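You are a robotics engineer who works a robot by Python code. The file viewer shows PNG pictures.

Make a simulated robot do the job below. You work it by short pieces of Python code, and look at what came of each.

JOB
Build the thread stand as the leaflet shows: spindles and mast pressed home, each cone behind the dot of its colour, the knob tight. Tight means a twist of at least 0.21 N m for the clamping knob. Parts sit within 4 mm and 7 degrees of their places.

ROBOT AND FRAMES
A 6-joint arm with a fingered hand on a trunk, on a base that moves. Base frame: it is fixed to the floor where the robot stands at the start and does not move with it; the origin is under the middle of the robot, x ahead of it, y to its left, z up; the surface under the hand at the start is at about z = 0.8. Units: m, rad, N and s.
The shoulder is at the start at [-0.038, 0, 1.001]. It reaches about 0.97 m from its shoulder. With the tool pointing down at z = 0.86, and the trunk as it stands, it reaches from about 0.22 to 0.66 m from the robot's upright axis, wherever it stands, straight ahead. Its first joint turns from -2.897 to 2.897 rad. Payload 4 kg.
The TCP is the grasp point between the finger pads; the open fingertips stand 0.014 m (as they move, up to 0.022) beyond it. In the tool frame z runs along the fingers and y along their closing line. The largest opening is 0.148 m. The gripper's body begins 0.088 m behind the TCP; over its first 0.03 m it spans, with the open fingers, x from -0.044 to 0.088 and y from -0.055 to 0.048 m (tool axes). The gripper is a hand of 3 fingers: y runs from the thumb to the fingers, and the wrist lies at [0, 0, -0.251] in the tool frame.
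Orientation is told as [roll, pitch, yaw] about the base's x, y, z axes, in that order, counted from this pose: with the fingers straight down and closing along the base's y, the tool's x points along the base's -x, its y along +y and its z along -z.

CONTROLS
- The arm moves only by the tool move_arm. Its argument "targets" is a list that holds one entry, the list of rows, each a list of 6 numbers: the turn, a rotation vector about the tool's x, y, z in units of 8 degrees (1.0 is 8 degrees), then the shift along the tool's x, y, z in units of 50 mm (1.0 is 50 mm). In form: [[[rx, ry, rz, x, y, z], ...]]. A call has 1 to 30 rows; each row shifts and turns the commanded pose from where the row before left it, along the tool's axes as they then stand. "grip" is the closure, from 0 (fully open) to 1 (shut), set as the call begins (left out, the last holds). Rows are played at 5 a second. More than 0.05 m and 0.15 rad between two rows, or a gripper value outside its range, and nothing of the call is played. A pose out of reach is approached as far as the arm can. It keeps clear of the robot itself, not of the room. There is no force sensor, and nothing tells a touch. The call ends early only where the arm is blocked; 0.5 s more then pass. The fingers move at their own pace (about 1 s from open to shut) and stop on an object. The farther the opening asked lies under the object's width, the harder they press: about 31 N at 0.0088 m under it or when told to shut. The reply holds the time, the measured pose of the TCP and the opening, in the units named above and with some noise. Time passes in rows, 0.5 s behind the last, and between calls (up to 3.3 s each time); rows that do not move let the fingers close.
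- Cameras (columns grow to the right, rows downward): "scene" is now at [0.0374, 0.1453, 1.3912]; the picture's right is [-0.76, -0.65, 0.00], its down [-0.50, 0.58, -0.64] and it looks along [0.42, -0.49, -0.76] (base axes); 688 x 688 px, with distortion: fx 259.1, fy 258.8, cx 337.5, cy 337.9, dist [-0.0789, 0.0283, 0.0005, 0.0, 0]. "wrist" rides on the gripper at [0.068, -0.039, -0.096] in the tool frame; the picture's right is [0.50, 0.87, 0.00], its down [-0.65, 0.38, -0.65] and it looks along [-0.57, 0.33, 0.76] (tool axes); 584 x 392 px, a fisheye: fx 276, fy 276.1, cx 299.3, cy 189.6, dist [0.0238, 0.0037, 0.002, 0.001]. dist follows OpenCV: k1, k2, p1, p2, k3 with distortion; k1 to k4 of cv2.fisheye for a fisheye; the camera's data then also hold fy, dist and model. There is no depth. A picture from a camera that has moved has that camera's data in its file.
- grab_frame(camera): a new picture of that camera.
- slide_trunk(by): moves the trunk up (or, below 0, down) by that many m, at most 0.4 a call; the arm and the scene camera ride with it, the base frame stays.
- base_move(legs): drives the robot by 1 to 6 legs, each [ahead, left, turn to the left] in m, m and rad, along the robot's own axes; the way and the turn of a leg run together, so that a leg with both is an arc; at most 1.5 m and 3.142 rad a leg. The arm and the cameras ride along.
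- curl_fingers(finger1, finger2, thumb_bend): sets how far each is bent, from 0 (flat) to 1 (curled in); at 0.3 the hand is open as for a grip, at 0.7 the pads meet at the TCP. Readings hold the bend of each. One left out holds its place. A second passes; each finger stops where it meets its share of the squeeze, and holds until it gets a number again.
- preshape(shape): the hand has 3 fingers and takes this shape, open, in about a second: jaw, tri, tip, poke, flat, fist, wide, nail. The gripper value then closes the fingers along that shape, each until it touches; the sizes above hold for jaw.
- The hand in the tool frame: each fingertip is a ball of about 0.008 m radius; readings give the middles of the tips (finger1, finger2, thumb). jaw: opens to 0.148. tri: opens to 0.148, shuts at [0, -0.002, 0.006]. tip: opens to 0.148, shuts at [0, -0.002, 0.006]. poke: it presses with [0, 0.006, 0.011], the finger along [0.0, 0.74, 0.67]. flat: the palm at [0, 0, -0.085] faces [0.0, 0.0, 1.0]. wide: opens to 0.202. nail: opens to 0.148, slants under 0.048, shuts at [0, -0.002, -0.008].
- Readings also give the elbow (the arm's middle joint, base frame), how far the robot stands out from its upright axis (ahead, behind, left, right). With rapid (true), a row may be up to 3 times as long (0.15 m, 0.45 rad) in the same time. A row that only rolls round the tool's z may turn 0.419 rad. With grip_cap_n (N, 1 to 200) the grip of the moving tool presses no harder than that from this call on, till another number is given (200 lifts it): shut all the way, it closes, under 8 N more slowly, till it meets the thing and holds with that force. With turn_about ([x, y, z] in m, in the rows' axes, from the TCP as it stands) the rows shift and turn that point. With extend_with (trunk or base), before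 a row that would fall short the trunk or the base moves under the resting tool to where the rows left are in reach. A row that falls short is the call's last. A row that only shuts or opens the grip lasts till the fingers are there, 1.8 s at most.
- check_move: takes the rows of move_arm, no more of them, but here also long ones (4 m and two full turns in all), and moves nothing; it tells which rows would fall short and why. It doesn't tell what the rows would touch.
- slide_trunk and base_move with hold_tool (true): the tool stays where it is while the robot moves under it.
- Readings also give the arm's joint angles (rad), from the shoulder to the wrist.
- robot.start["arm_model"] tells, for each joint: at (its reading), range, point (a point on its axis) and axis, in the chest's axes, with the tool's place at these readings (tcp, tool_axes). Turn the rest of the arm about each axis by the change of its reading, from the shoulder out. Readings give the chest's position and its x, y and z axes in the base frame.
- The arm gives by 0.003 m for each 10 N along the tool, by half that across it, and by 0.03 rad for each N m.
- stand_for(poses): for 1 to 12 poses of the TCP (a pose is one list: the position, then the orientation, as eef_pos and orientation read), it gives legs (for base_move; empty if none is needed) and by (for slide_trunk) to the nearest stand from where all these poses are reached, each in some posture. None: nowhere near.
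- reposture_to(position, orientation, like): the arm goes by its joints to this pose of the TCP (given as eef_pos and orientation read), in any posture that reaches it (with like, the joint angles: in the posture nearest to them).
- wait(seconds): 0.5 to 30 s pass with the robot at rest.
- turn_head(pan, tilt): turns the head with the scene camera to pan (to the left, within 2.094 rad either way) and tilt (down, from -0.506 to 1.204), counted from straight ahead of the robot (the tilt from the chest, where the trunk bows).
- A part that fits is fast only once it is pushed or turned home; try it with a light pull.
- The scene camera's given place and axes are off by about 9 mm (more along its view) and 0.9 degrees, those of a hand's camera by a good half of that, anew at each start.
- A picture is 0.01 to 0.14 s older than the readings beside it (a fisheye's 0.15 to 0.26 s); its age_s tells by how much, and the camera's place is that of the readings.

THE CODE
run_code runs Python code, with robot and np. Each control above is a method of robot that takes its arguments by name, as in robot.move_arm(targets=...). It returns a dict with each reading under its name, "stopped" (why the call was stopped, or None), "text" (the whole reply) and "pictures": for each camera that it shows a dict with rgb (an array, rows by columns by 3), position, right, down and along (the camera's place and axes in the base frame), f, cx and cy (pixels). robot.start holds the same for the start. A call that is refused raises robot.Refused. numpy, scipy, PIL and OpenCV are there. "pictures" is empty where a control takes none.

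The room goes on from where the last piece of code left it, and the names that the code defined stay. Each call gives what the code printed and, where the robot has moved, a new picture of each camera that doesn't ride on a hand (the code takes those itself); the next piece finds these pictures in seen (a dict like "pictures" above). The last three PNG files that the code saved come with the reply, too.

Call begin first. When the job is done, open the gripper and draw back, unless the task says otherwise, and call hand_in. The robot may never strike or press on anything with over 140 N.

Request:
begin()

```text
The code runs in /workdir/runs/start0.
t: 0.0
eef_pos: [0.2723, -0.3296, 1.1338]
orientation: [0.001, -0.001, 0.001]
opening: 0.1477
shape: jaw
bend: [0.3, 0.3, 0.3]
fingertips: [[0.0711, 0.0405, 0.0061], [-0.0714, 0.0415, 0.0065], [-0.0004, -0.0817, 0.006]]
joint angles: [0.965, 0.058, 0.0, 1.436, 0.162, 1.534, -2.532]
elbow: [0.0677, -0.0467, 1.3584]
trunk travel left (down, up): [-0.15, 0.167]
robot x, y, heading: [0.0018, 0.0027, -0.001]
stands out: [0.355, 0.316, 0.352, 0.421]
chest position: [-0.0663, 0.0008, 1.0061]
chest axes: [[0.9806, 0.0, -0.196], [0.0, 1.0, 0.0], [0.196, 0.0, 0.9806]]
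head pan, tilt: [-0.862, 0.871]
at 0 s; pictures: scene
```

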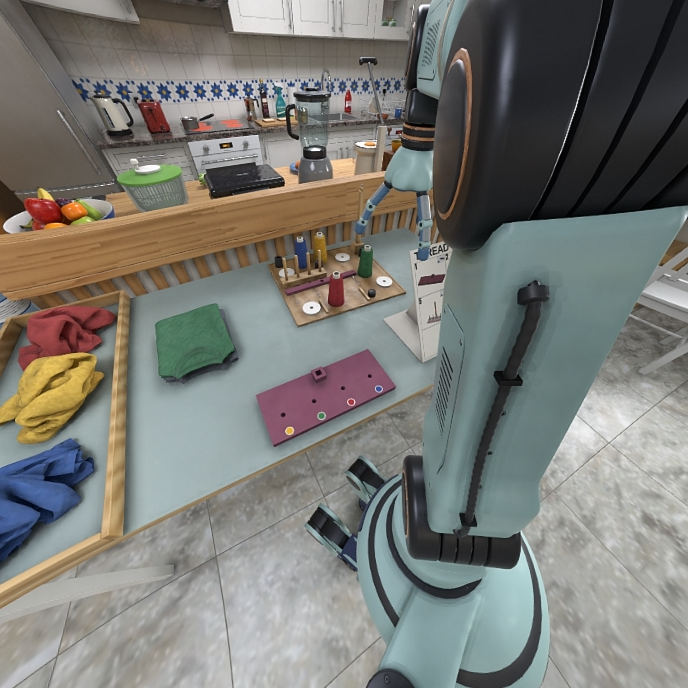

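```python
import json, cv2
from PIL import Image
for k,v in robot.start.items():
    if k!='pictures': print(k, v)
print({k:(v if k!='rgb' else v.shape) for k,v in robot.start['pictures']['scene'].items()})
r=robot.grab_frame(camera='wrist')
print(r.keys()); print(r['text'])
p=r['pictures']['wrist']
print({k:(v if k!='rgb' else v.shape) for k,v in p.items()})
Image.fromarray(p['rgb']).resize((1168,784),Image.LANCZOS).save('w.png')
s=robot.start['pictures']['scene']['rgb']
Image.fromarray(s[200:480,230:480]).resize((1000,1120),Image.LANCZOS).save('s.png')
```

```text
stopped None
text t: 0.0
eef_pos: [0.2723, -0.3296, 1.1338]
orientation: [0.001, -0.001, 0.001]
opening: 0.1477
shape: jaw
bend: [0.3, 0.3, 0.3]
fingertips: [[0.0711, 0.0405, 0.0061], [-0.0714, 0.0415, 0.0065], [-0.0004, -0.0817, 0.006]]
joint angles: [0.965, 0.058, 0.0, 1.436, 0.162, 1.534, -2.532]
elbow: [0.0677, -0.0467, 1.3584]
trunk travel left (down, up): [-0.15, 0.167]
robot x, y, heading: [0.0018, 0.0027, -0.001]
stands out: [0.355, 0.316, 0.352, 0.421]
chest position: [-0.0663, 0.0008, 1.0061]
chest axes: [[0.9806, 0.0, -0.196], [0.0, 1.0, 0.0], [0.196, 0.0, 0.9806]]
head pan, tilt: [-0.862, 0.871]
t 0.0
eef_pos [0.2723, -0.3296, 1.1338]
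orientation [0.001, -0.001, 0.001]
opening 0.1477
shape jaw
bend [0.3, 0.3, 0.3]
fingertips [[0.0711, 0.0405, 0.0061], [-0.0714, 0.0415, 0.0065], [-0.0004, -0.0817, 0.006]]
joint angles [0.965, 0.058, 0.0, 1.436, 0.162, 1.534, -2.532]
elbow [0.0677, -0.0467, 1.3584]
trunk travel left (down, up) [-0.15, 0.167]
robot x, y, heading [0.0018, 0.0027, -0.001]
stands out [0.355, 0.316, 0.352, 0.421]
chest position [-0.0663, 0.0008, 1.0061]
chest axes [[0.9806, 0.0, -0.196], [0.0, 1.0, 0.0], [0.196, 0.0, 0.9806]]
head pan, tilt [-0.862, 0.871]
arm_model {'at': [0.96464, 0.0576, 0.0, 1.43623, 0.16232, 1.53449, -2.5323], 'range': [[-2.86234, 2.86234], [-1.46608, 2.05949], [0.0, 0.0], [0.03491, 2.56563], [-2.86234, 2.86234], [-2.00713, 2.00713], [-3.00197, 3.00197]], 'point': [[0.03, 0.0, -0.1675], [0.03, 0.0, 0.0], [0.0337, -0.0053, 0.1121], [0.0639, -0.0489, 0.3716], [0.1251, -0.1371, 0.418], [0.2585, -0.3297, 0.4361], [0.2723, -0.3297, 0.3674]], 'axis': [[0.0, 0.0, -1.0], [0.8219, 0.5697, 0.0], [0.0, 0.0, 0.0], [0.8219, 0.5697, 0.0], [0.568, -0.8194, 0.0769], [0.804, 0.5724, 0.1611], [0.1965, 0.0, -0.9805]], 'slides': [False, False, False, False, False, False, False], 'tcp': [0.3078, -0.3297, 0.1903], 'tool_axes': [[-0.9805, -0.0002, -0.1965], [-0.0001, 1.0, -0.0001], [0.1965, 0.0, -0.9805]]}
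{'position': array([0.0374, 0.1453, 1.3912]), 'right': array([-0.7588, -0.6513,  0.    ]), 'down': array([-0.4982,  0.5805, -0.6441]), 'along': array([ 0.4195, -0.4888, -0.7649]), 'f': 259.1, 'cx': 337.5, 'cy': 337.9, 'fy': 258.8, 'dist': array([-0.0789,  0.0283,  0.0005,  0.    ,  0.    ]), 'model': 'radial', 'age_s': 0.112, 'rgb': (688, 688, 3)}
dict_keys(['stopped', 'text', 'taken', 'pictures'])
taken
{'position': array([ 0.2042, -0.3692,  1.2289]), 'right': array([-0.5   ,  0.8659,  0.001 ]), 'down': array([0.6556, 0.3778, 0.6538]), 'along': array([ 0.5659,  0.3277, -0.7566]), 'f': 276.0, 'cx': 299.3, 'cy': 189.6, 'fy': 276.1, 'dist': array([0.0238, 0.0037, 0.002 , 0.001 ]), 'model': 'fisheye', 'age_s': 0.207, 'rgb': (392, 584, 3)}
at 0 s; pictures: w.png, s.png
```

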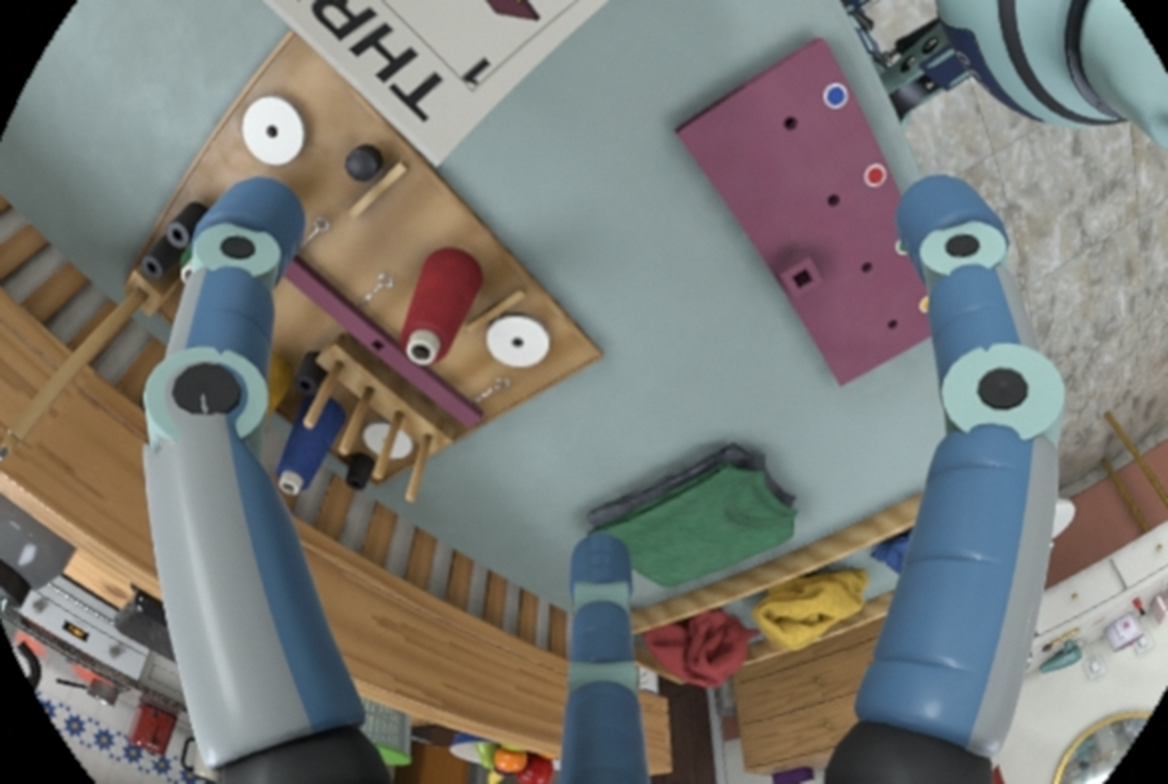

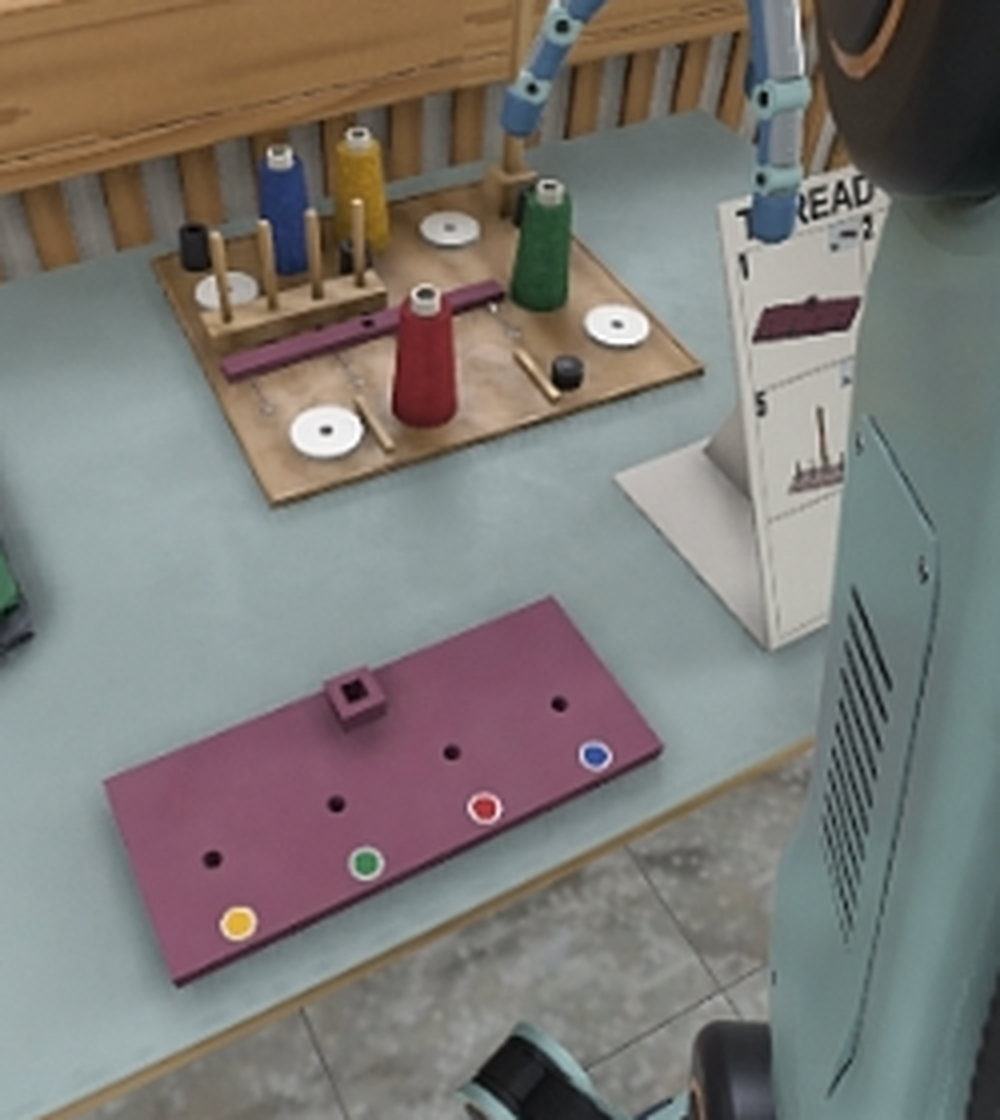

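```python
from scipy.spatial.transform import Rotation as Rot
from PIL import ImageDraw
np.set_printoptions(precision=4,suppress=True,linewidth=150)
R0=np.diag([-1.,1,-1])
def R_of(o): return Rot.from_euler('xyz',o).as_matrix()@R0
def o_of(R): return Rot.from_matrix(R@R0.T).as_euler('xyz')
def camR(p): return np.stack([p['right'],p['down'],p['along']],1)
def Kof(p): return np.array([[p['f'],0,p['cx']],[0,p.get('fy',p['f']),p['cy']],[0,0,1.]])
def ray_c(p,uv):
    uv=np.array(uv,float).reshape(-1,2)
    if p['model']=='fisheye':
        x=(uv[:,0]-p['cx'])/p['f']; y=(uv[:,1]-p['cy'])/p['fy']
        td=np.hypot(x,y); th=td.copy(); k=p['dist']
        for _ in range(20):
            th=td/(1+k[0]*th**2+k[1]*th**4+k[2]*th**6+k[3]*th**8)
        s=np.sin(th)/np.maximum(td,1e-9)
        d=np.stack([x*s,y*s,np.cos(th)],1)
    else:
        n=cv2.undistortPointsIter(uv.reshape(-1,1,2),Kof(p),np.array(p['dist'],float),None,None,(3,100,1e-9)).reshape(-1,2)
        d=np.c_[n,np.ones(len(n))]
    return d/np.linalg.norm(d,axis=1,keepdims=True)
def ray(p,uv): return ray_c(p,uv)@camR(p).T
def proj_c(p,c):
    if p['model']=='fisheye':
        r=np.hypot(c[:,0],c[:,1]); th=np.arctan2(r,c[:,2]); k=p['dist']
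        td=th*(1+k[0]*th**2+k[1]*th**4+k[2]*th**6+k[3]*th**8)
        s=td/np.maximum(r,1e-12)
        return np.stack([c[:,0]*s*p['f']+p['cx'],c[:,1]*s*p['fy']+p['cy']],1)
    x=c[:,0]/c[:,2]; y=c[:,1]/c[:,2]; k1,k2,p1,p2,k3=p['dist']; r2=x*x+y*y
    q=1+k1*r2+k2*r2**2+k3*r2**3
    xd=x*q+2*p1*x*y+p2*(r2+2*x*x); yd=y*q+p1*(r2+2*y*y)+2*p2*x*y
    return np.stack([xd*p['f']+p['cx'],yd*p['fy']+p['cy']],1)
def proj(p,P):
    P=np.array(P,float).reshape(-1,3)
    return proj_c(p,(P-p['position'])@camR(p))
def onz(p,uv,z):
    d=ray(p,uv); t=(z-p['position'][2])/d[:,2]
    return p['position']+d*t[:,None]
def tri(obs):
    A=np.zeros((3,3)); b=np.zeros(3)
    for p,uv in obs:
        d=ray(p,uv)[0]; M=np.eye(3)-np.outer(d,d); A+=M; b+=M@p['position']
    X=np.linalg.solve(A,b)
    return X,[np.round(proj(p,X)[0]-uv,1) for p,uv in obs]
s0=robot.start['pictures']['scene']; w0=p
def S(u,v): return (230+u/4-.375,200+v/4-.375)
def W(u,v): return (u/2-.25,v/2-.25)
for n,a,b in [('blue',S(595,755),W(835,96)),('red',S(484,808),W(875,175)),('h4',S(559,704),W(790,123)),('h1',S(212,859),W(892,324)),('sock',S(354,690),W(802,277)),('disc',S(326,430),W(517,342)),('disc2',S(617,324),W(272,131)),('redtop',S(426,293),W(422,348)),('leafTL',S(719,203),W(440,165)),('traycorner',S(274,503),W(602,353))]:
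    print(n,tri([(s0,a),(w0,b)]))
print(onz(s0,[S(770,650),S(615,477),S(178,985),S(662,750),S(553,597),S(105,783),(125,535),(435,385)],0.8))
```

```text
blue (array([ 0.1737, -0.1711,  0.8005]), [array([-1. , -0.5]), array([ 0.6, -1.5])])
red (array([ 0.2041, -0.0959,  0.8011]), [array([-0.8, -0.4]), array([ 0.5, -1.1])])
h4 (array([ 0.2142, -0.1876,  0.8   ]), [array([-0.9, -0.5]), array([ 0.6, -1.5])])
h1 (array([0.3058, 0.037 , 0.8026]), [array([-0.6, -0.5]), array([ 0.3, -0.8])])
sock (array([ 0.3145, -0.0981,  0.8211]), [array([-0.5, -0.4]), array([ 0.4, -0.9])])
disc (array([ 0.5189, -0.2779,  0.8003]), [array([-0.6, -0.7]), array([ 0.6, -1.4])])
disc2 (array([ 0.4218, -0.5649,  0.7924]), [array([-0.8, -0.7]), array([ 0.7, -2.3])])
redtop (array([ 0.4801, -0.3621,  0.909 ]), [array([-0.4, -0.6]), array([ 0.5, -1.2])])
leafTL (array([ 0.2718, -0.3861,  1.061 ]), [array([-1.6, -1.2]), array([ 2.1, -7.1])])
traycorner (array([ 0.4961, -0.196 ,  0.7926]), [array([-0.4, -0.5]), array([ 0.3, -0.9])])
[[ 0.1251 -0.3191  0.8   ]
 [ 0.3023 -0.3881  0.8   ]
 [ 0.2634  0.0995  0.8   ]
 [ 0.1401 -0.2032  0.8   ]
 [ 0.2682 -0.2581  0.8   ]
 [ 0.3945  0.0472  0.8   ]
 [ 0.3492  0.3955  0.8   ]
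 [ 0.0631 -0.2763  0.8   ]]
at 0 s; pictures: none, as the robot has not moved
```

```python
class St: pass
st=St()
st.r=robot.start
st.p=np.array(robot.start['eef_pos']); st.R=R_of(robot.start['orientation'])
LOG=[]
def upd(r,resync=False):
    st.r=r
    if resync:
        st.p=np.array(r['eef_pos']); st.R=R_of(r['orientation'])
    return r
def meas(): return np.array(st.r['eef_pos']),R_of(st.r['orientation'])
def mkrows(p0,Ra,p1,Rb,step=0.04,rstep=0.13,n=None):
    rv=Rot.from_matrix(Ra.T@Rb).as_rotvec(); d=np.array(p1)-p0
    if n is None: n=max(1,int(np.ceil(np.linalg.norm(d)/step-1e-9)),int(np.ceil(np.linalg.norm(rv)/rstep-1e-9)))
    rows=[]; R=Ra.copy()
    for i in range(n):
        rows.append(list(rv/n/np.radians(8))+list(R.T@d/n/0.05))
        R=R@Rot.from_rotvec(rv/n).as_matrix()
    return [[float(x) for x in r] for r in rows]
def report(r,tag=''):
    p,R=meas()
    print(tag,'t',r['t'],'pos',p,'ori',np.array(r['orientation']),'err mm',np.round((p-st.p)*1000,1),'rot',np.round(Rot.from_matrix(R@st.R.T).as_rotvec(),3),'open',r['opening'],'stop',r['stopped'])
def goto(p=None,R=None,step=0.04,rstep=0.13,grip=None,n=None,quiet=False,hold=0,**kw):
    p=st.p.copy() if p is None else np.array(p,float); R=st.R.copy() if R is None else R
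    rows=mkrows(st.p,st.R,p,R,step,rstep,n)+[[0.]*6]*hold
    for i in range(0,len(rows),30):
        a=dict(targets=[rows[i:i+30]],**kw)
        if grip is not None: a['grip']=float(grip)
        r=robot.move_arm(**a); upd(r)
        if r['stopped']:
            st.p,st.R=p,R; report(r,'STOPPED'); print(r['text']); upd(r,True); return r
    st.p,st.R=p,R
    if not quiet: report(r)
    return r
def check(p,R):
    rows=mkrows(st.p,st.R,np.array(p,float),R)
    if len(rows)>30: rows=mkrows(st.p,st.R,np.array(p,float),R,n=30)
    return robot.check_move(targets=[rows])['text']
def wrist():
    return robot.grab_frame(camera='wrist')['pictures']['wrist']
def scene():
    return robot.grab_frame(camera='scene')['pictures']['scene']
def show(p,name,box=None,k=2,pts=None):
    im=p['rgb'] if isinstance(p,dict) else p
    if box is None: box=(0,0,im.shape[1],im.shape[0])
    x0,y0,x1,y1=box
    I=Image.fromarray(im).crop(box).resize((int((x1-x0)*k),int((y1-y0)*k)),Image.BICUBIC)
    if pts is not None:
        d=ImageDraw.Draw(I)
        for u,v in np.array(pts).reshape(-1,2):
            a=(u-x0+.5)*k-.5; b=(v-y0+.5)*k-.5
            d.line([a-4,b,a+4,b],fill=(0,255,255)); d.line([a,b-4,a,b+4],fill=(0,255,255))
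    I.save(name); return I
print(check([0.36,0.05,1.18],R0))
r=goto([0.28,-0.31,1.18],R0)
r=goto([0.36,0.05,1.18],R0)
print(r['text']); print(r['pictures'].keys())
show(wrist(),'w.png')
```

```text
every row is in reach
fingertips at the last pose, as now bent (base frame): [[0.289, 0.091, 1.173], [0.431, 0.091, 1.172], [0.36, -0.032, 1.173]]
 t 0.9 pos [ 0.2807 -0.3111  1.1784] ori [-0.001 -0.001  0.001] err mm [ 0.7 -1.1 -1.6] rot [-0.001 -0.001  0.001] open 0.1477 stop None
 t 3.5 pos [0.3602 0.0501 1.1781] ori [-0.006 -0.002  0.   ] err mm [ 0.2  0.1 -1.9] rot [-0.006 -0.002 -0.   ] open 0.1477 stop None
t: 3.5
eef_pos: [0.3602, 0.0501, 1.1781]
orientation: [-0.006, -0.002, 0.0]
opening: 0.1477
shape: jaw
bend: [0.3, 0.3, 0.3]
fingertips: [[0.0711, 0.0405, 0.0061], [-0.0714, 0.0415, 0.0065], [-0.0004, -0.0817, 0.006]]
joint angles: [-0.162, -0.143, 0.0, 1.468, -0.037, 1.623, -1.414]
elbow: [0.021, -0.0048, 1.3736]
joints allow a turn about the tool's z of: [4.363, -1.571]
trunk travel left (down, up): [-0.15, 0.167]
robot x, y, heading: [0.0018, 0.0027, -0.001]
stands out: [0.442, 0.316, 0.352, 0.26]
chest position: [-0.0663, 0.0008, 1.0061]
chest axes: [[0.9806, 0.0, -0.196], [0.0, 1.0, 0.0], [0.196, 0.0, 0.9806]]
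head pan, tilt: [-0.862, 0.871]
dict_keys([])
at 3 s; pictures: scene, w.png
```

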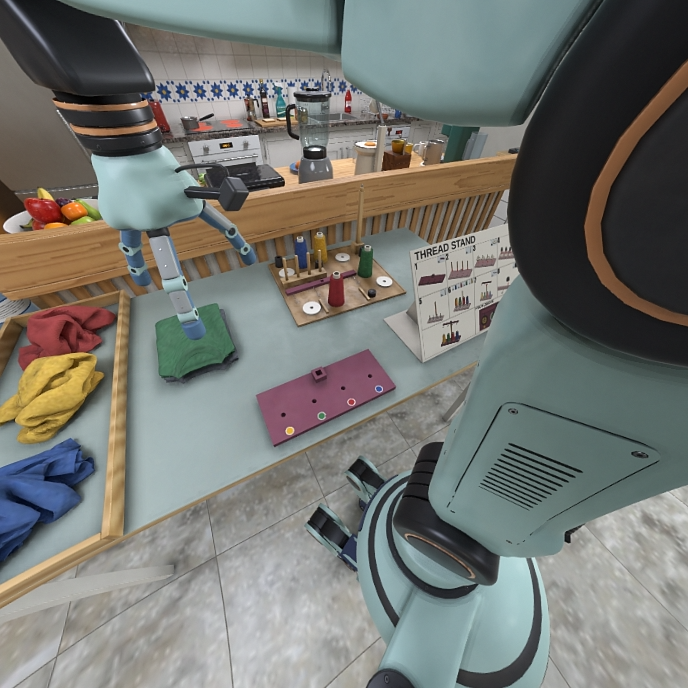

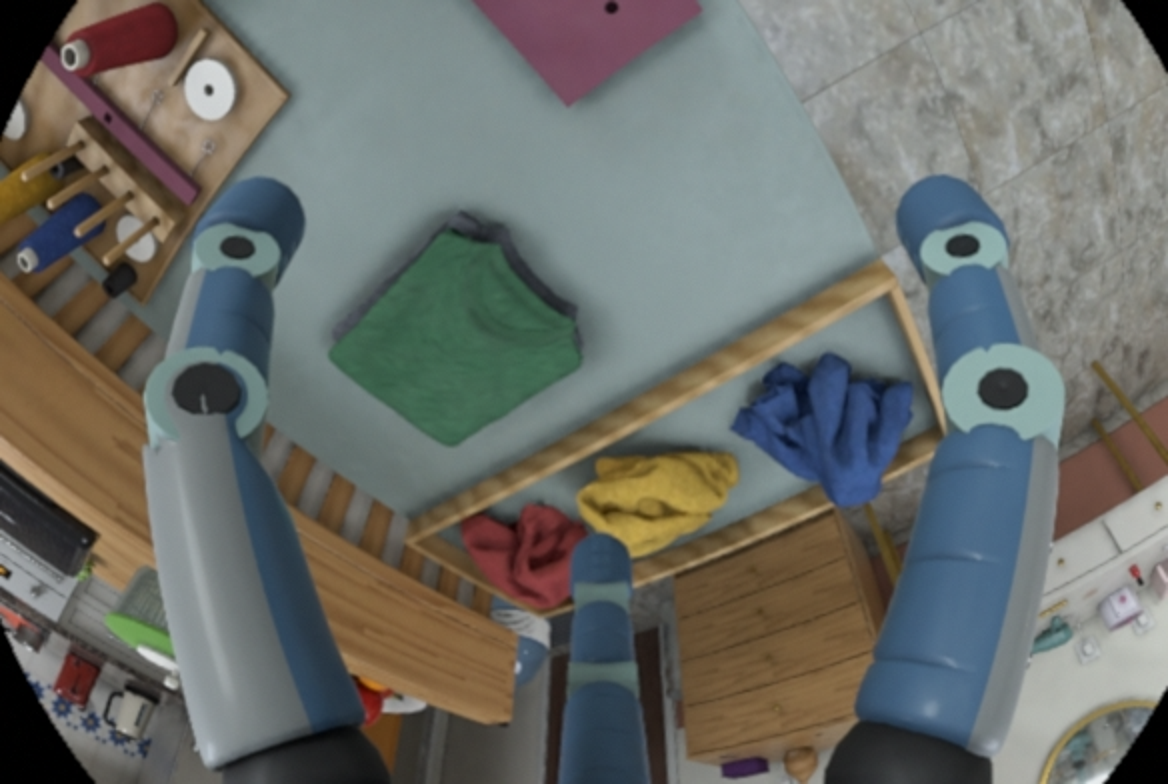

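```python
s1=seen['scene']
show(s1,'s.png',(380,210,530,380),7)
print(onz(s1,[(422,362),(487,331),(384,320)],0.795))
```

```text
[[ 0.1263 -0.3232  0.795 ]
 [ 0.025  -0.5647  0.795 ]
 [ 0.3002 -0.3897  0.795 ]]
at 3 s; pictures: s.png
```

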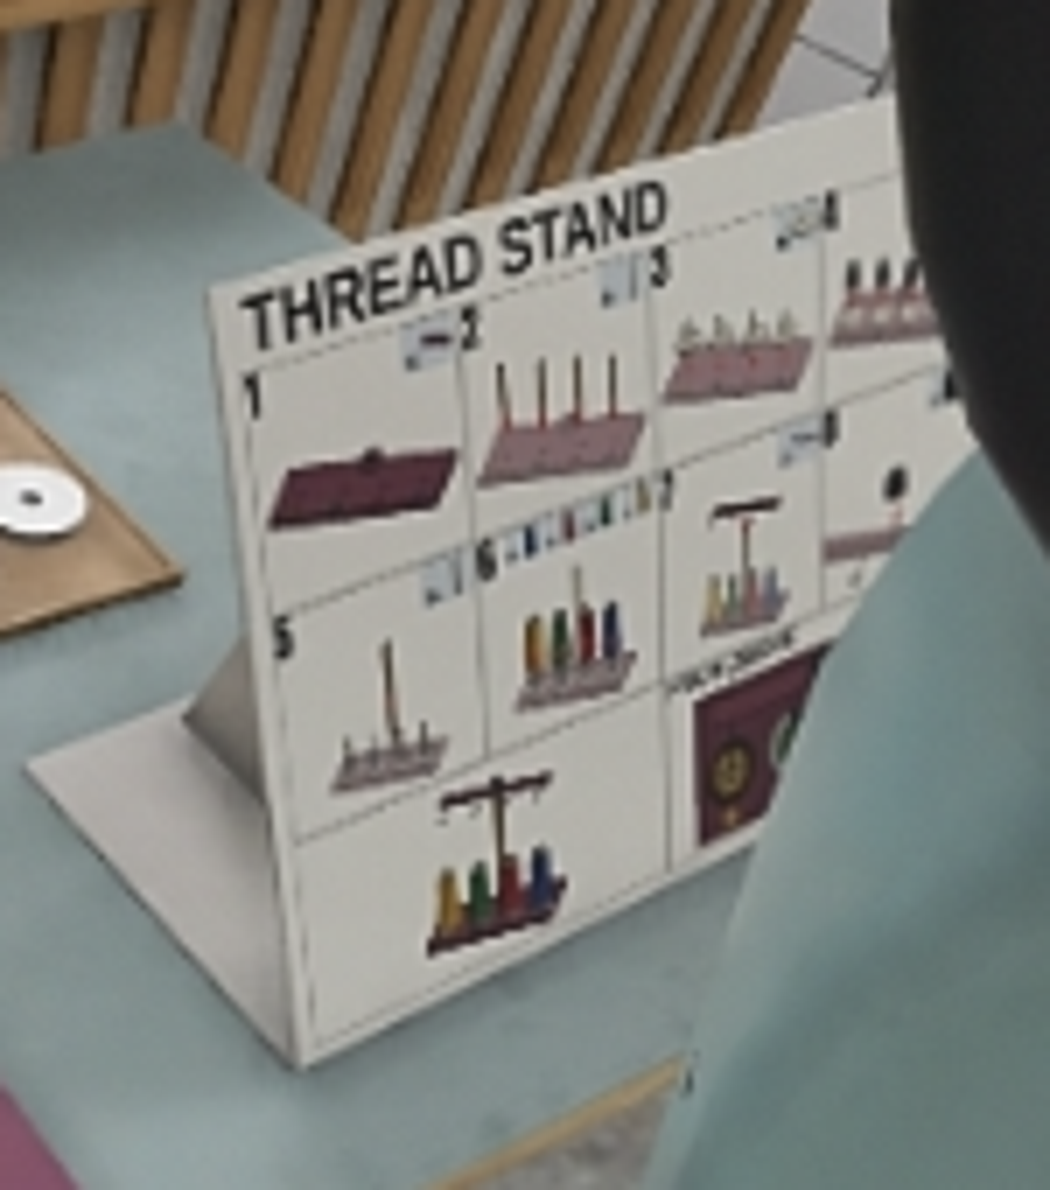

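```python
BL=np.array([0.1263,-0.3232,0.795]); eu=np.array([0.387,0.922,0]); ed=np.array([0.922,-0.387,0]); ez=np.array([0,0,1.])
d=ray(s1,(380+212/7,210+290/7))[0]
t=((BL-s1['position'])@eu)/(d@eu); TL=s1['position']+t*d; print(TL,(TL-BL)@ed,(TL-BL)[2])
# camera in tool
CP=np.array([0.068,-0.039,-0.096])
pm,Rm=np.array(robot.start['eef_pos']),R_of(robot.start['orientation'])
CR=Rm.T@camR(w0); print(CR, Rm.T@(w0['position']-pm))
def campose(pos,target,updir=(0,0,1)):
    a=np.array(target,float)-pos; a/=np.linalg.norm(a)
    dn=np.array(updir,float); dn=dn-a*(dn@a); dn/=np.linalg.norm(dn)
    rt=np.cross(dn,a); Rc=np.stack([rt,dn,a],1)
    R=Rc@CR.T; u,_,vt=np.linalg.svd(R); R=u@vt
    return np.array(pos)-R@CP,R
up=(TL-BL)/np.linalg.norm(TL-BL); nl=np.cross(up,eu); nl*=np.sign(nl[2]); print(up,nl)
C=(BL+TL)/2-eu*0.2
cp=C+nl*0.28
pt,Rt=campose(cp,C+up*0.06)
print(C,cp,pt,o_of(Rt))
print(robot.stand_for(poses=[list(pt)+list(o_of(Rt))]))
```

```text
[ 0.2617 -0.3801  1.0618] 0.1468779095138695 0.2667537536532322
[[ 0.4991 -0.6566 -0.5655]
 [ 0.8664  0.3778  0.3264]
 [-0.0006 -0.6528  0.7575]] [ 0.068  -0.0394 -0.0952]
[ 0.4448 -0.1867  0.876 ] [-0.8076  0.339   0.4823]
[ 0.1166 -0.536   0.9284] [-0.1095 -0.4411  1.0634] [-0.0011 -0.4869  1.0246] [ 0.3074 -0.4846 -0.9968]
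{'stopped': None, 'text': 'legs: []\nby: 0.0', 'legs': [], 'by': 0.0, 'pictures': {}}
at 3 s; pictures: scene
```

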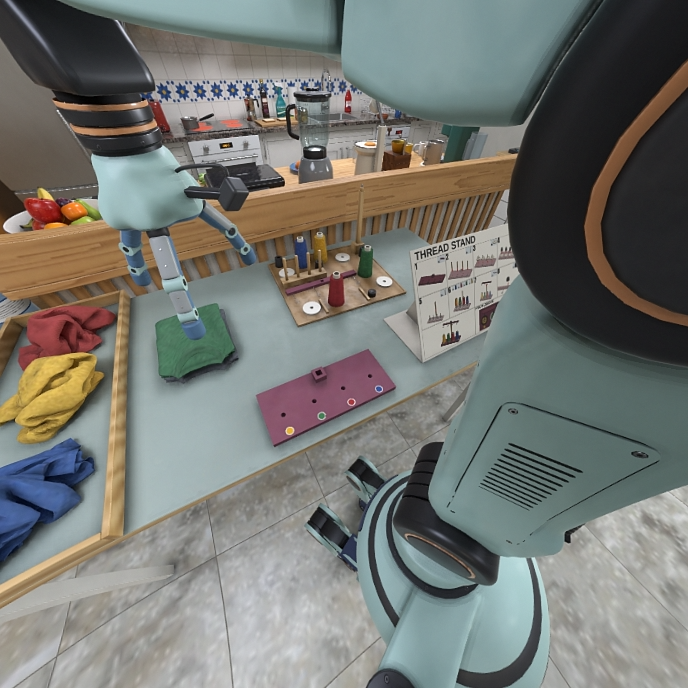

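```python
def Ry(yaw): return R_of([0,0,yaw])
goto([0.33,-0.22,1.2],Ry(-0.4))
goto([0.12,-0.40,1.2],Ry(-0.8))
print(check([-0.06,-0.45,1.16],Rt))
goto([-0.06,-0.45,1.16],Rt)
wl1=wrist(); show(wl1['rgb'][::-1,::-1],'w.png')
```

```text
t 5.5 pos [ 0.3272 -0.2215  1.2003] ori [ 0.    -0.002 -0.397] err mm [-2.8 -1.5  0.3] rot [-0.001 -0.002  0.003] open 0.1477 stop None
 t 7.4 pos [ 0.1184 -0.398   1.2002] ori [-0.001 -0.004 -0.795] err mm [-1.6  2.   0.2] rot [-0.004 -0.002  0.005] open 0.1477 stop None
every row is in reach
fingertips at the last pose, as now bent (base frame): [[-0.062, -0.373, 1.132], [0.007, -0.478, 1.199], [-0.116, -0.504, 1.133]]
 t 8.8 pos [-0.0631 -0.4485  1.1585] ori [ 0.308 -0.486 -0.996] err mm [-3.1  1.5 -1.5] rot [-0.001 -0.001  0.001] open 0.1477 stop None
at 9 s; pictures: scene, w.png
```

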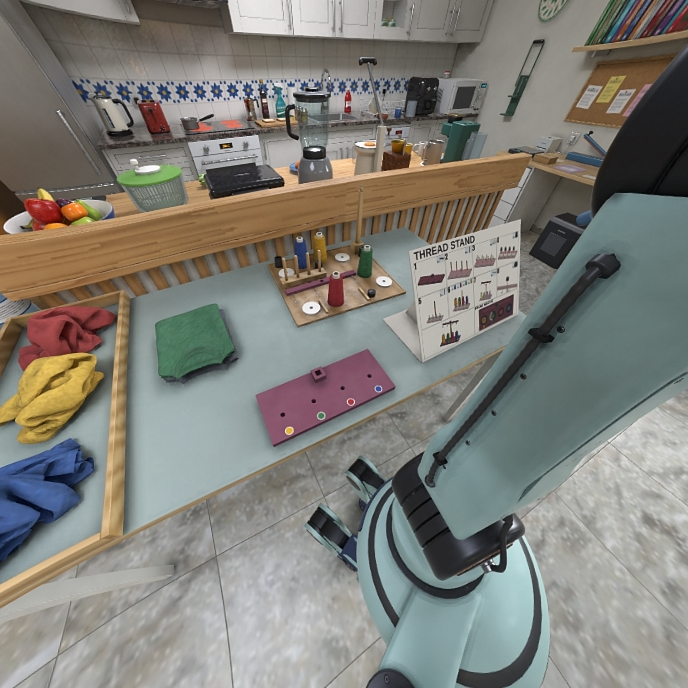

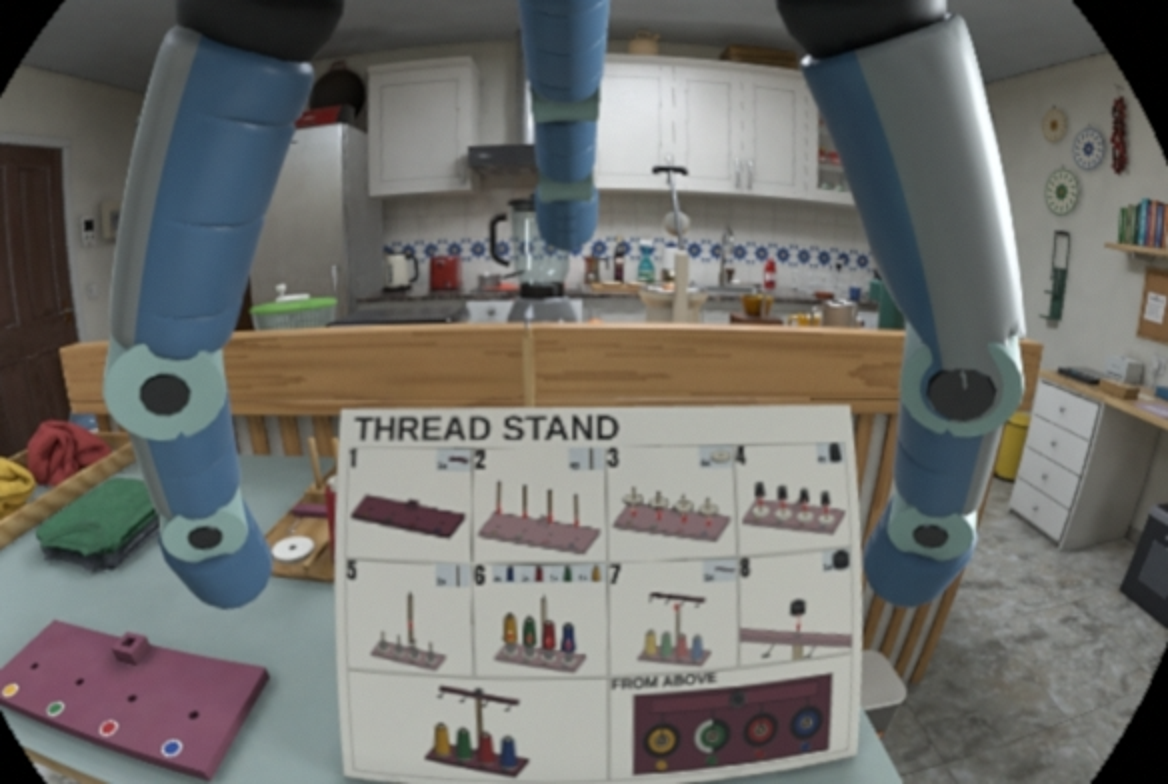

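```python
def tips_world(p,R): return np.array(st.r['fingertips'])@R.T+p
def rectify(p,O,ex,ey,w,h,ppm):
    u,v=np.meshgrid(np.arange(int(w*ppm))/ppm,np.arange(int(h*ppm))/ppm)
    P=O+u[...,None]*ex+v[...,None]*ey
    uv=proj(p,P.reshape(-1,3)).reshape(u.shape+(2,)).astype(np.float32)
    return cv2.remap(p['rgb'],uv[...,0],uv[...,1],cv2.INTER_CUBIC)
ims=[]
for i,(a,b) in enumerate([(0.11,0.03),(0.30,0.03)]):
    Cc=(BL+TL)/2-eu*a+up*b
    pt,Rt=campose(Cc+nl*0.21,Cc+up*0.03)
    print((tips_world(pt,Rt)-BL)@nl)
    goto(pt,Rt,step=0.03); robot.wait(seconds=0.5)
    p=wrist(); ims.append(p)
    Image.fromarray(rectify(p,TL+eu*(0.02-0.19*i)+up*0.01,-eu,-up,0.26,0.33,4000)).save(f'l{i}.png')
```

```text
[0.104  0.0369 0.1036]
 t 10.8 pos [ 0.1009 -0.4301  1.0074] ori [ 0.265 -0.431 -0.982] err mm [ 0.   2.  -1.7] rot [-0.003 -0.003 -0.004] open 0.1477 stop None
[0.104  0.0369 0.1036]
 t 13.1 pos [ 0.0263 -0.6052  1.008 ] ori [ 0.269 -0.427 -0.979] err mm [-1.1  2.  -1.1] rot [ 0.002 -0.003  0.001] open 0.1477 stop None
at 14 s; pictures: scene, l0.png, l1.png
```

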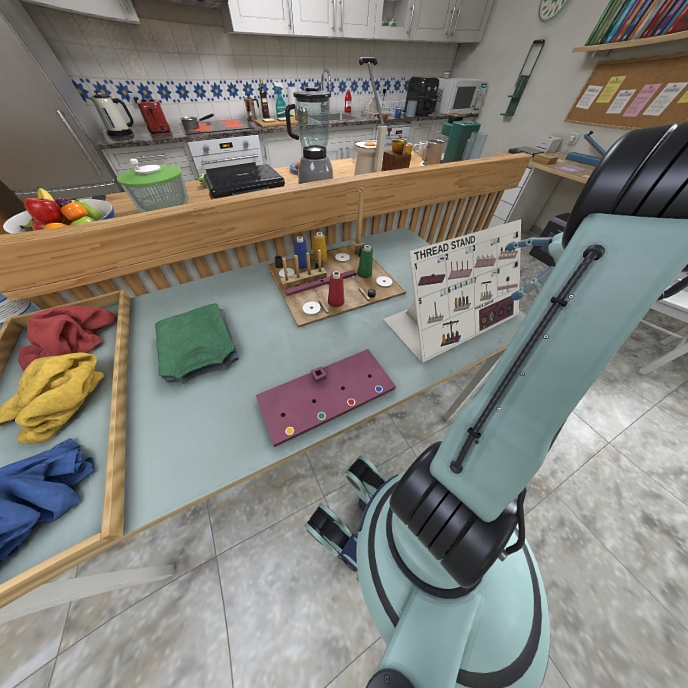

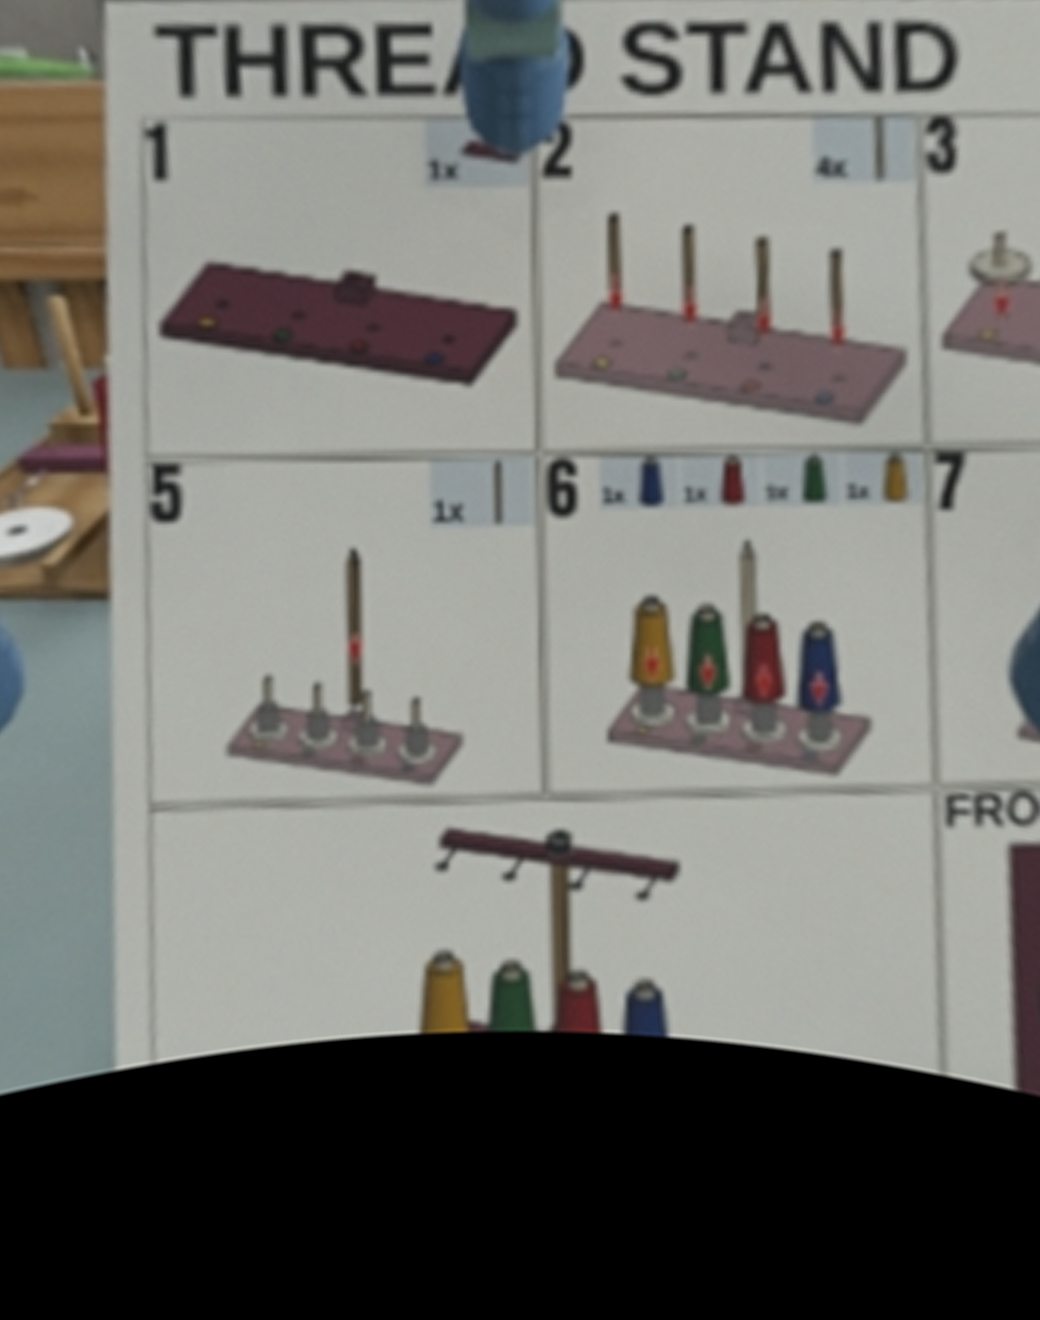

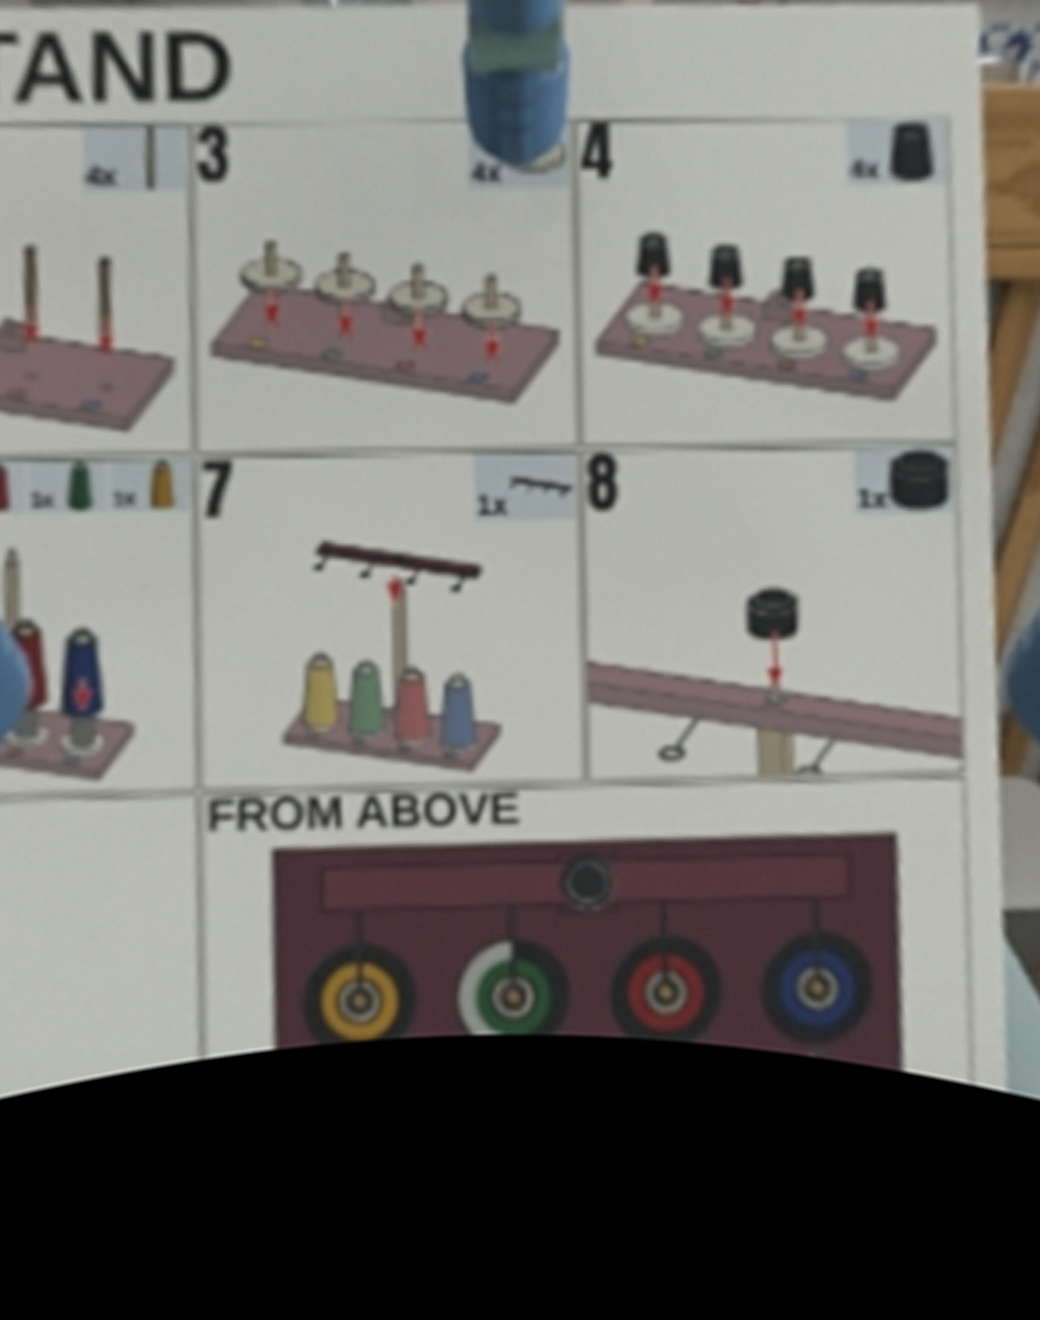

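```python
Cc=(BL+TL)/2-eu*0.2+up*0.01
pt,Rt=campose(Cc+nl*0.24,Cc-up*0.06)
print((tips_world(pt,Rt)-BL)@nl,pt)
goto(pt,Rt,step=0.03); robot.wait(seconds=0.5)
p=wrist(); ims.append(p)
Image.fromarray(rectify(p,TL+eu*(0.02)+up*0.01,-eu,-up,0.45,0.33,3000)).save('l2.png')
goto([-0.06,-0.45,1.2],Ry(-0.9))
```

```text
[0.1508 0.0494 0.1502] [ 0.0088 -0.491   0.9662]
 t 15.0 pos [ 0.0084 -0.4912  0.9654] ori [ 0.058 -0.103 -0.923] err mm [-0.4 -0.2 -0.8] rot [-0.003 -0.006  0.   ] open 0.1477 stop None
 t 17.3 pos [-0.0588 -0.4496  1.2023] ori [-0.004 -0.003 -0.901] err mm [1.2 0.4 2.3] rot [-0.005  0.001 -0.001] open 0.1477 stop None
at 17 s; pictures: scene, l2.png
```

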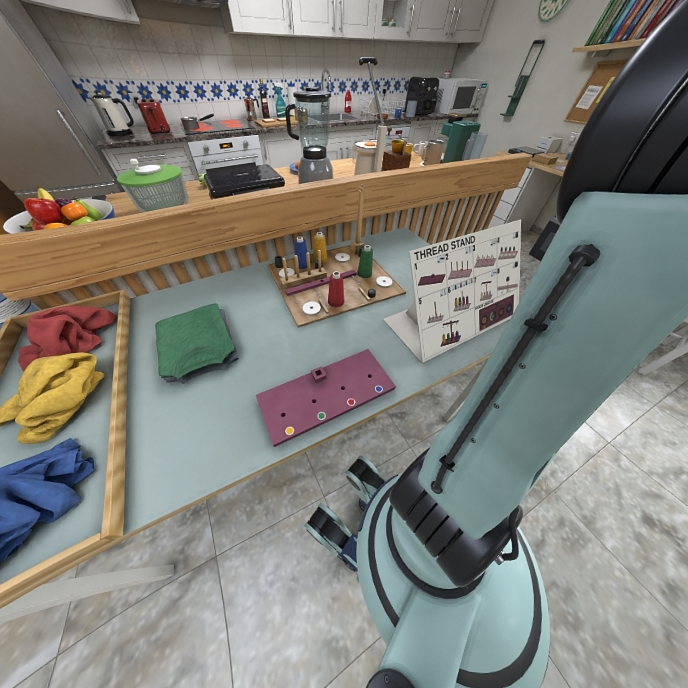

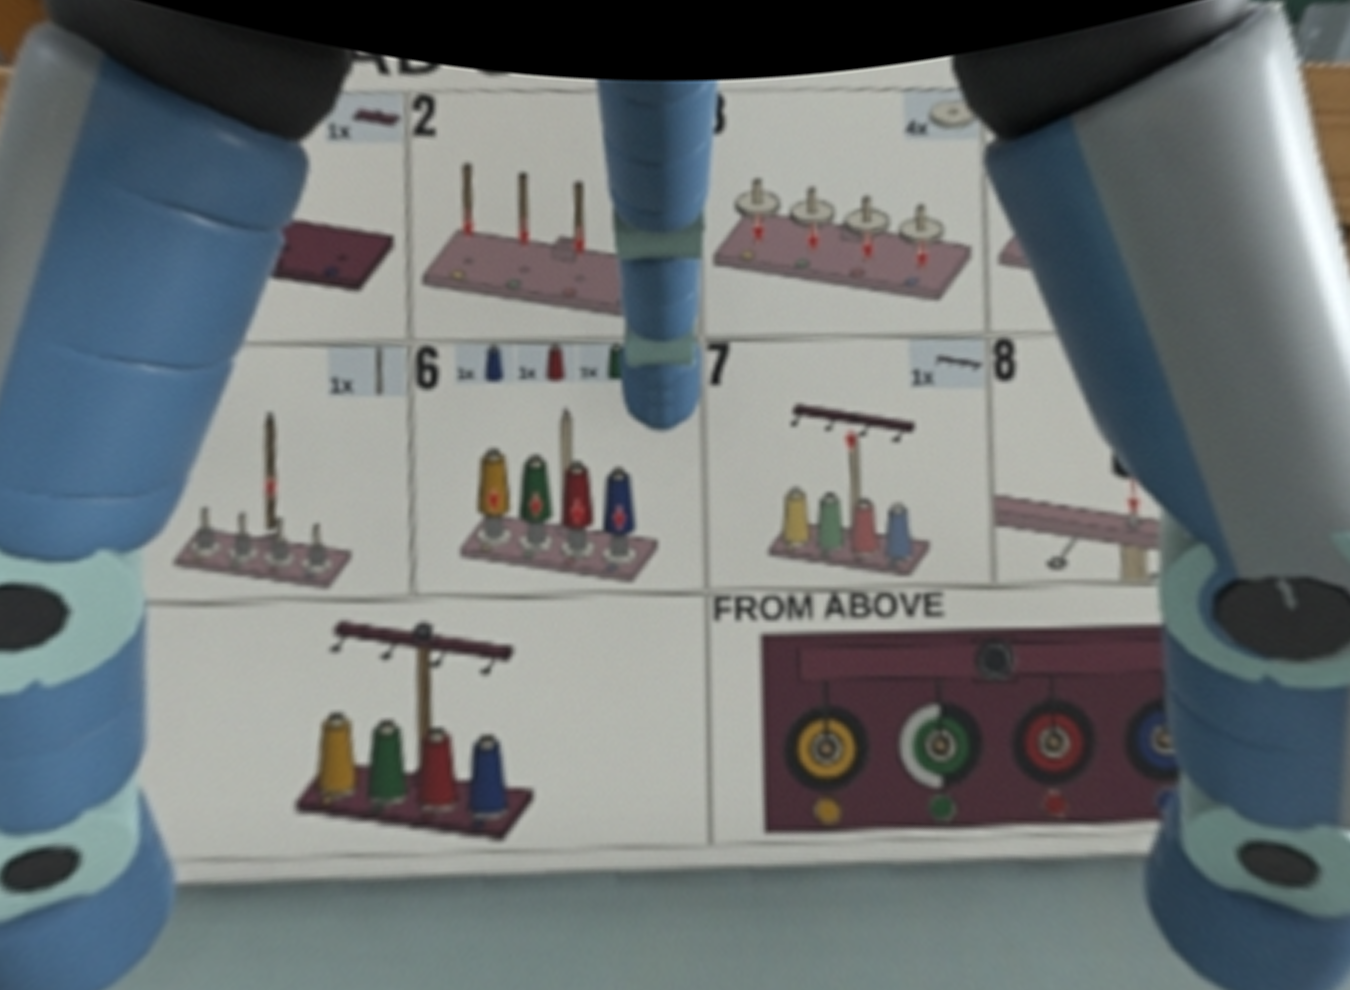

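```python
def TF(P):
    P=np.array(P,float); return np.stack([P@ed,P@eu,P[...,2]],-1)
def FT(d,u,z): return d*ed+u*eu+z*ez
ed/=np.linalg.norm(ed); eu/=np.linalg.norm(eu)
YT=np.arctan2(ed[1],ed[0])
X,e=tri([(s0,(361,188)),(wl1,((1167-529)/2,(783-325)/2))]); print('mast top',X,TF(X),e)
print(TF(onz(s0,[(358,252),(269,264),(298,325),(405,292),(408,228),(200,283)],0.795)))
goto([0.12,-0.40,1.22],Ry(-0.7))
goto(FT(0.42,-0.2,1.2),Ry(YT-0.52))
robot.wait(seconds=0.5)
V=[]
p=wrist(); V.append(p); show(p['rgb'][::-1,::-1],'w.png',k=2.5)
print(st.r['text'])
```

```text
mast top [ 0.6177 -0.664   1.0602] [ 0.8265 -0.3732  1.0602] [array([ 1. , -4.1]), array([ 1.4, -4.2])]
[[ 0.8138 -0.3668  0.795 ]
 [ 0.8987 -0.0041  0.795 ]
 [ 0.5304  0.0111  0.795 ]
 [ 0.5112 -0.3878  0.795 ]
 [ 0.8962 -0.6918  0.795 ]
 [ 0.9021  0.2662  0.795 ]]
 t 18.7 pos [ 0.1207 -0.4019  1.2199] ori [-0.001  0.004 -0.704] err mm [ 0.7 -1.9 -0.1] rot [ 0.002  0.004 -0.004] open 0.1477 stop None
 t 20.2 pos [ 0.3098 -0.3462  1.1997] ori [-0.002  0.001 -0.918] err mm [-0.1  0.8 -0.3] rot [-0.     0.002 -0.001] open 0.1477 stop None
t: 20.2
eef_pos: [0.3098, -0.3462, 1.1997]
orientation: [-0.002, 0.001, -0.918]
opening: 0.1477
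shape: jaw
bend: [0.3, 0.3, 0.3]
fingertips: [[0.0711, 0.0405, 0.0061], [-0.0714, 0.0415, 0.0065], [-0.0004, -0.0817, 0.006]]
joint angles: [0.941, 0.213, 0.0, 1.018, 0.161, 1.792, -1.548]
elbow: [0.0998, -0.096, 1.3397]
joints allow a turn about the tool's z of: [4.538, -1.396]
trunk travel left (down, up): [-0.15, 0.167]
robot x, y, heading: [0.0018, 0.0027, -0.001]
stands out: [0.397, 0.316, 0.352, 0.409]
chest position: [-0.0665, 0.0009, 1.0061]
chest axes: [[0.9806, -0.0001, -0.1959], [0.0, 1.0, -0.0001], [0.1959, 0.0001, 0.9806]]
head pan, tilt: [-0.862, 0.871]
at 21 s; pictures: scene, w.png
```

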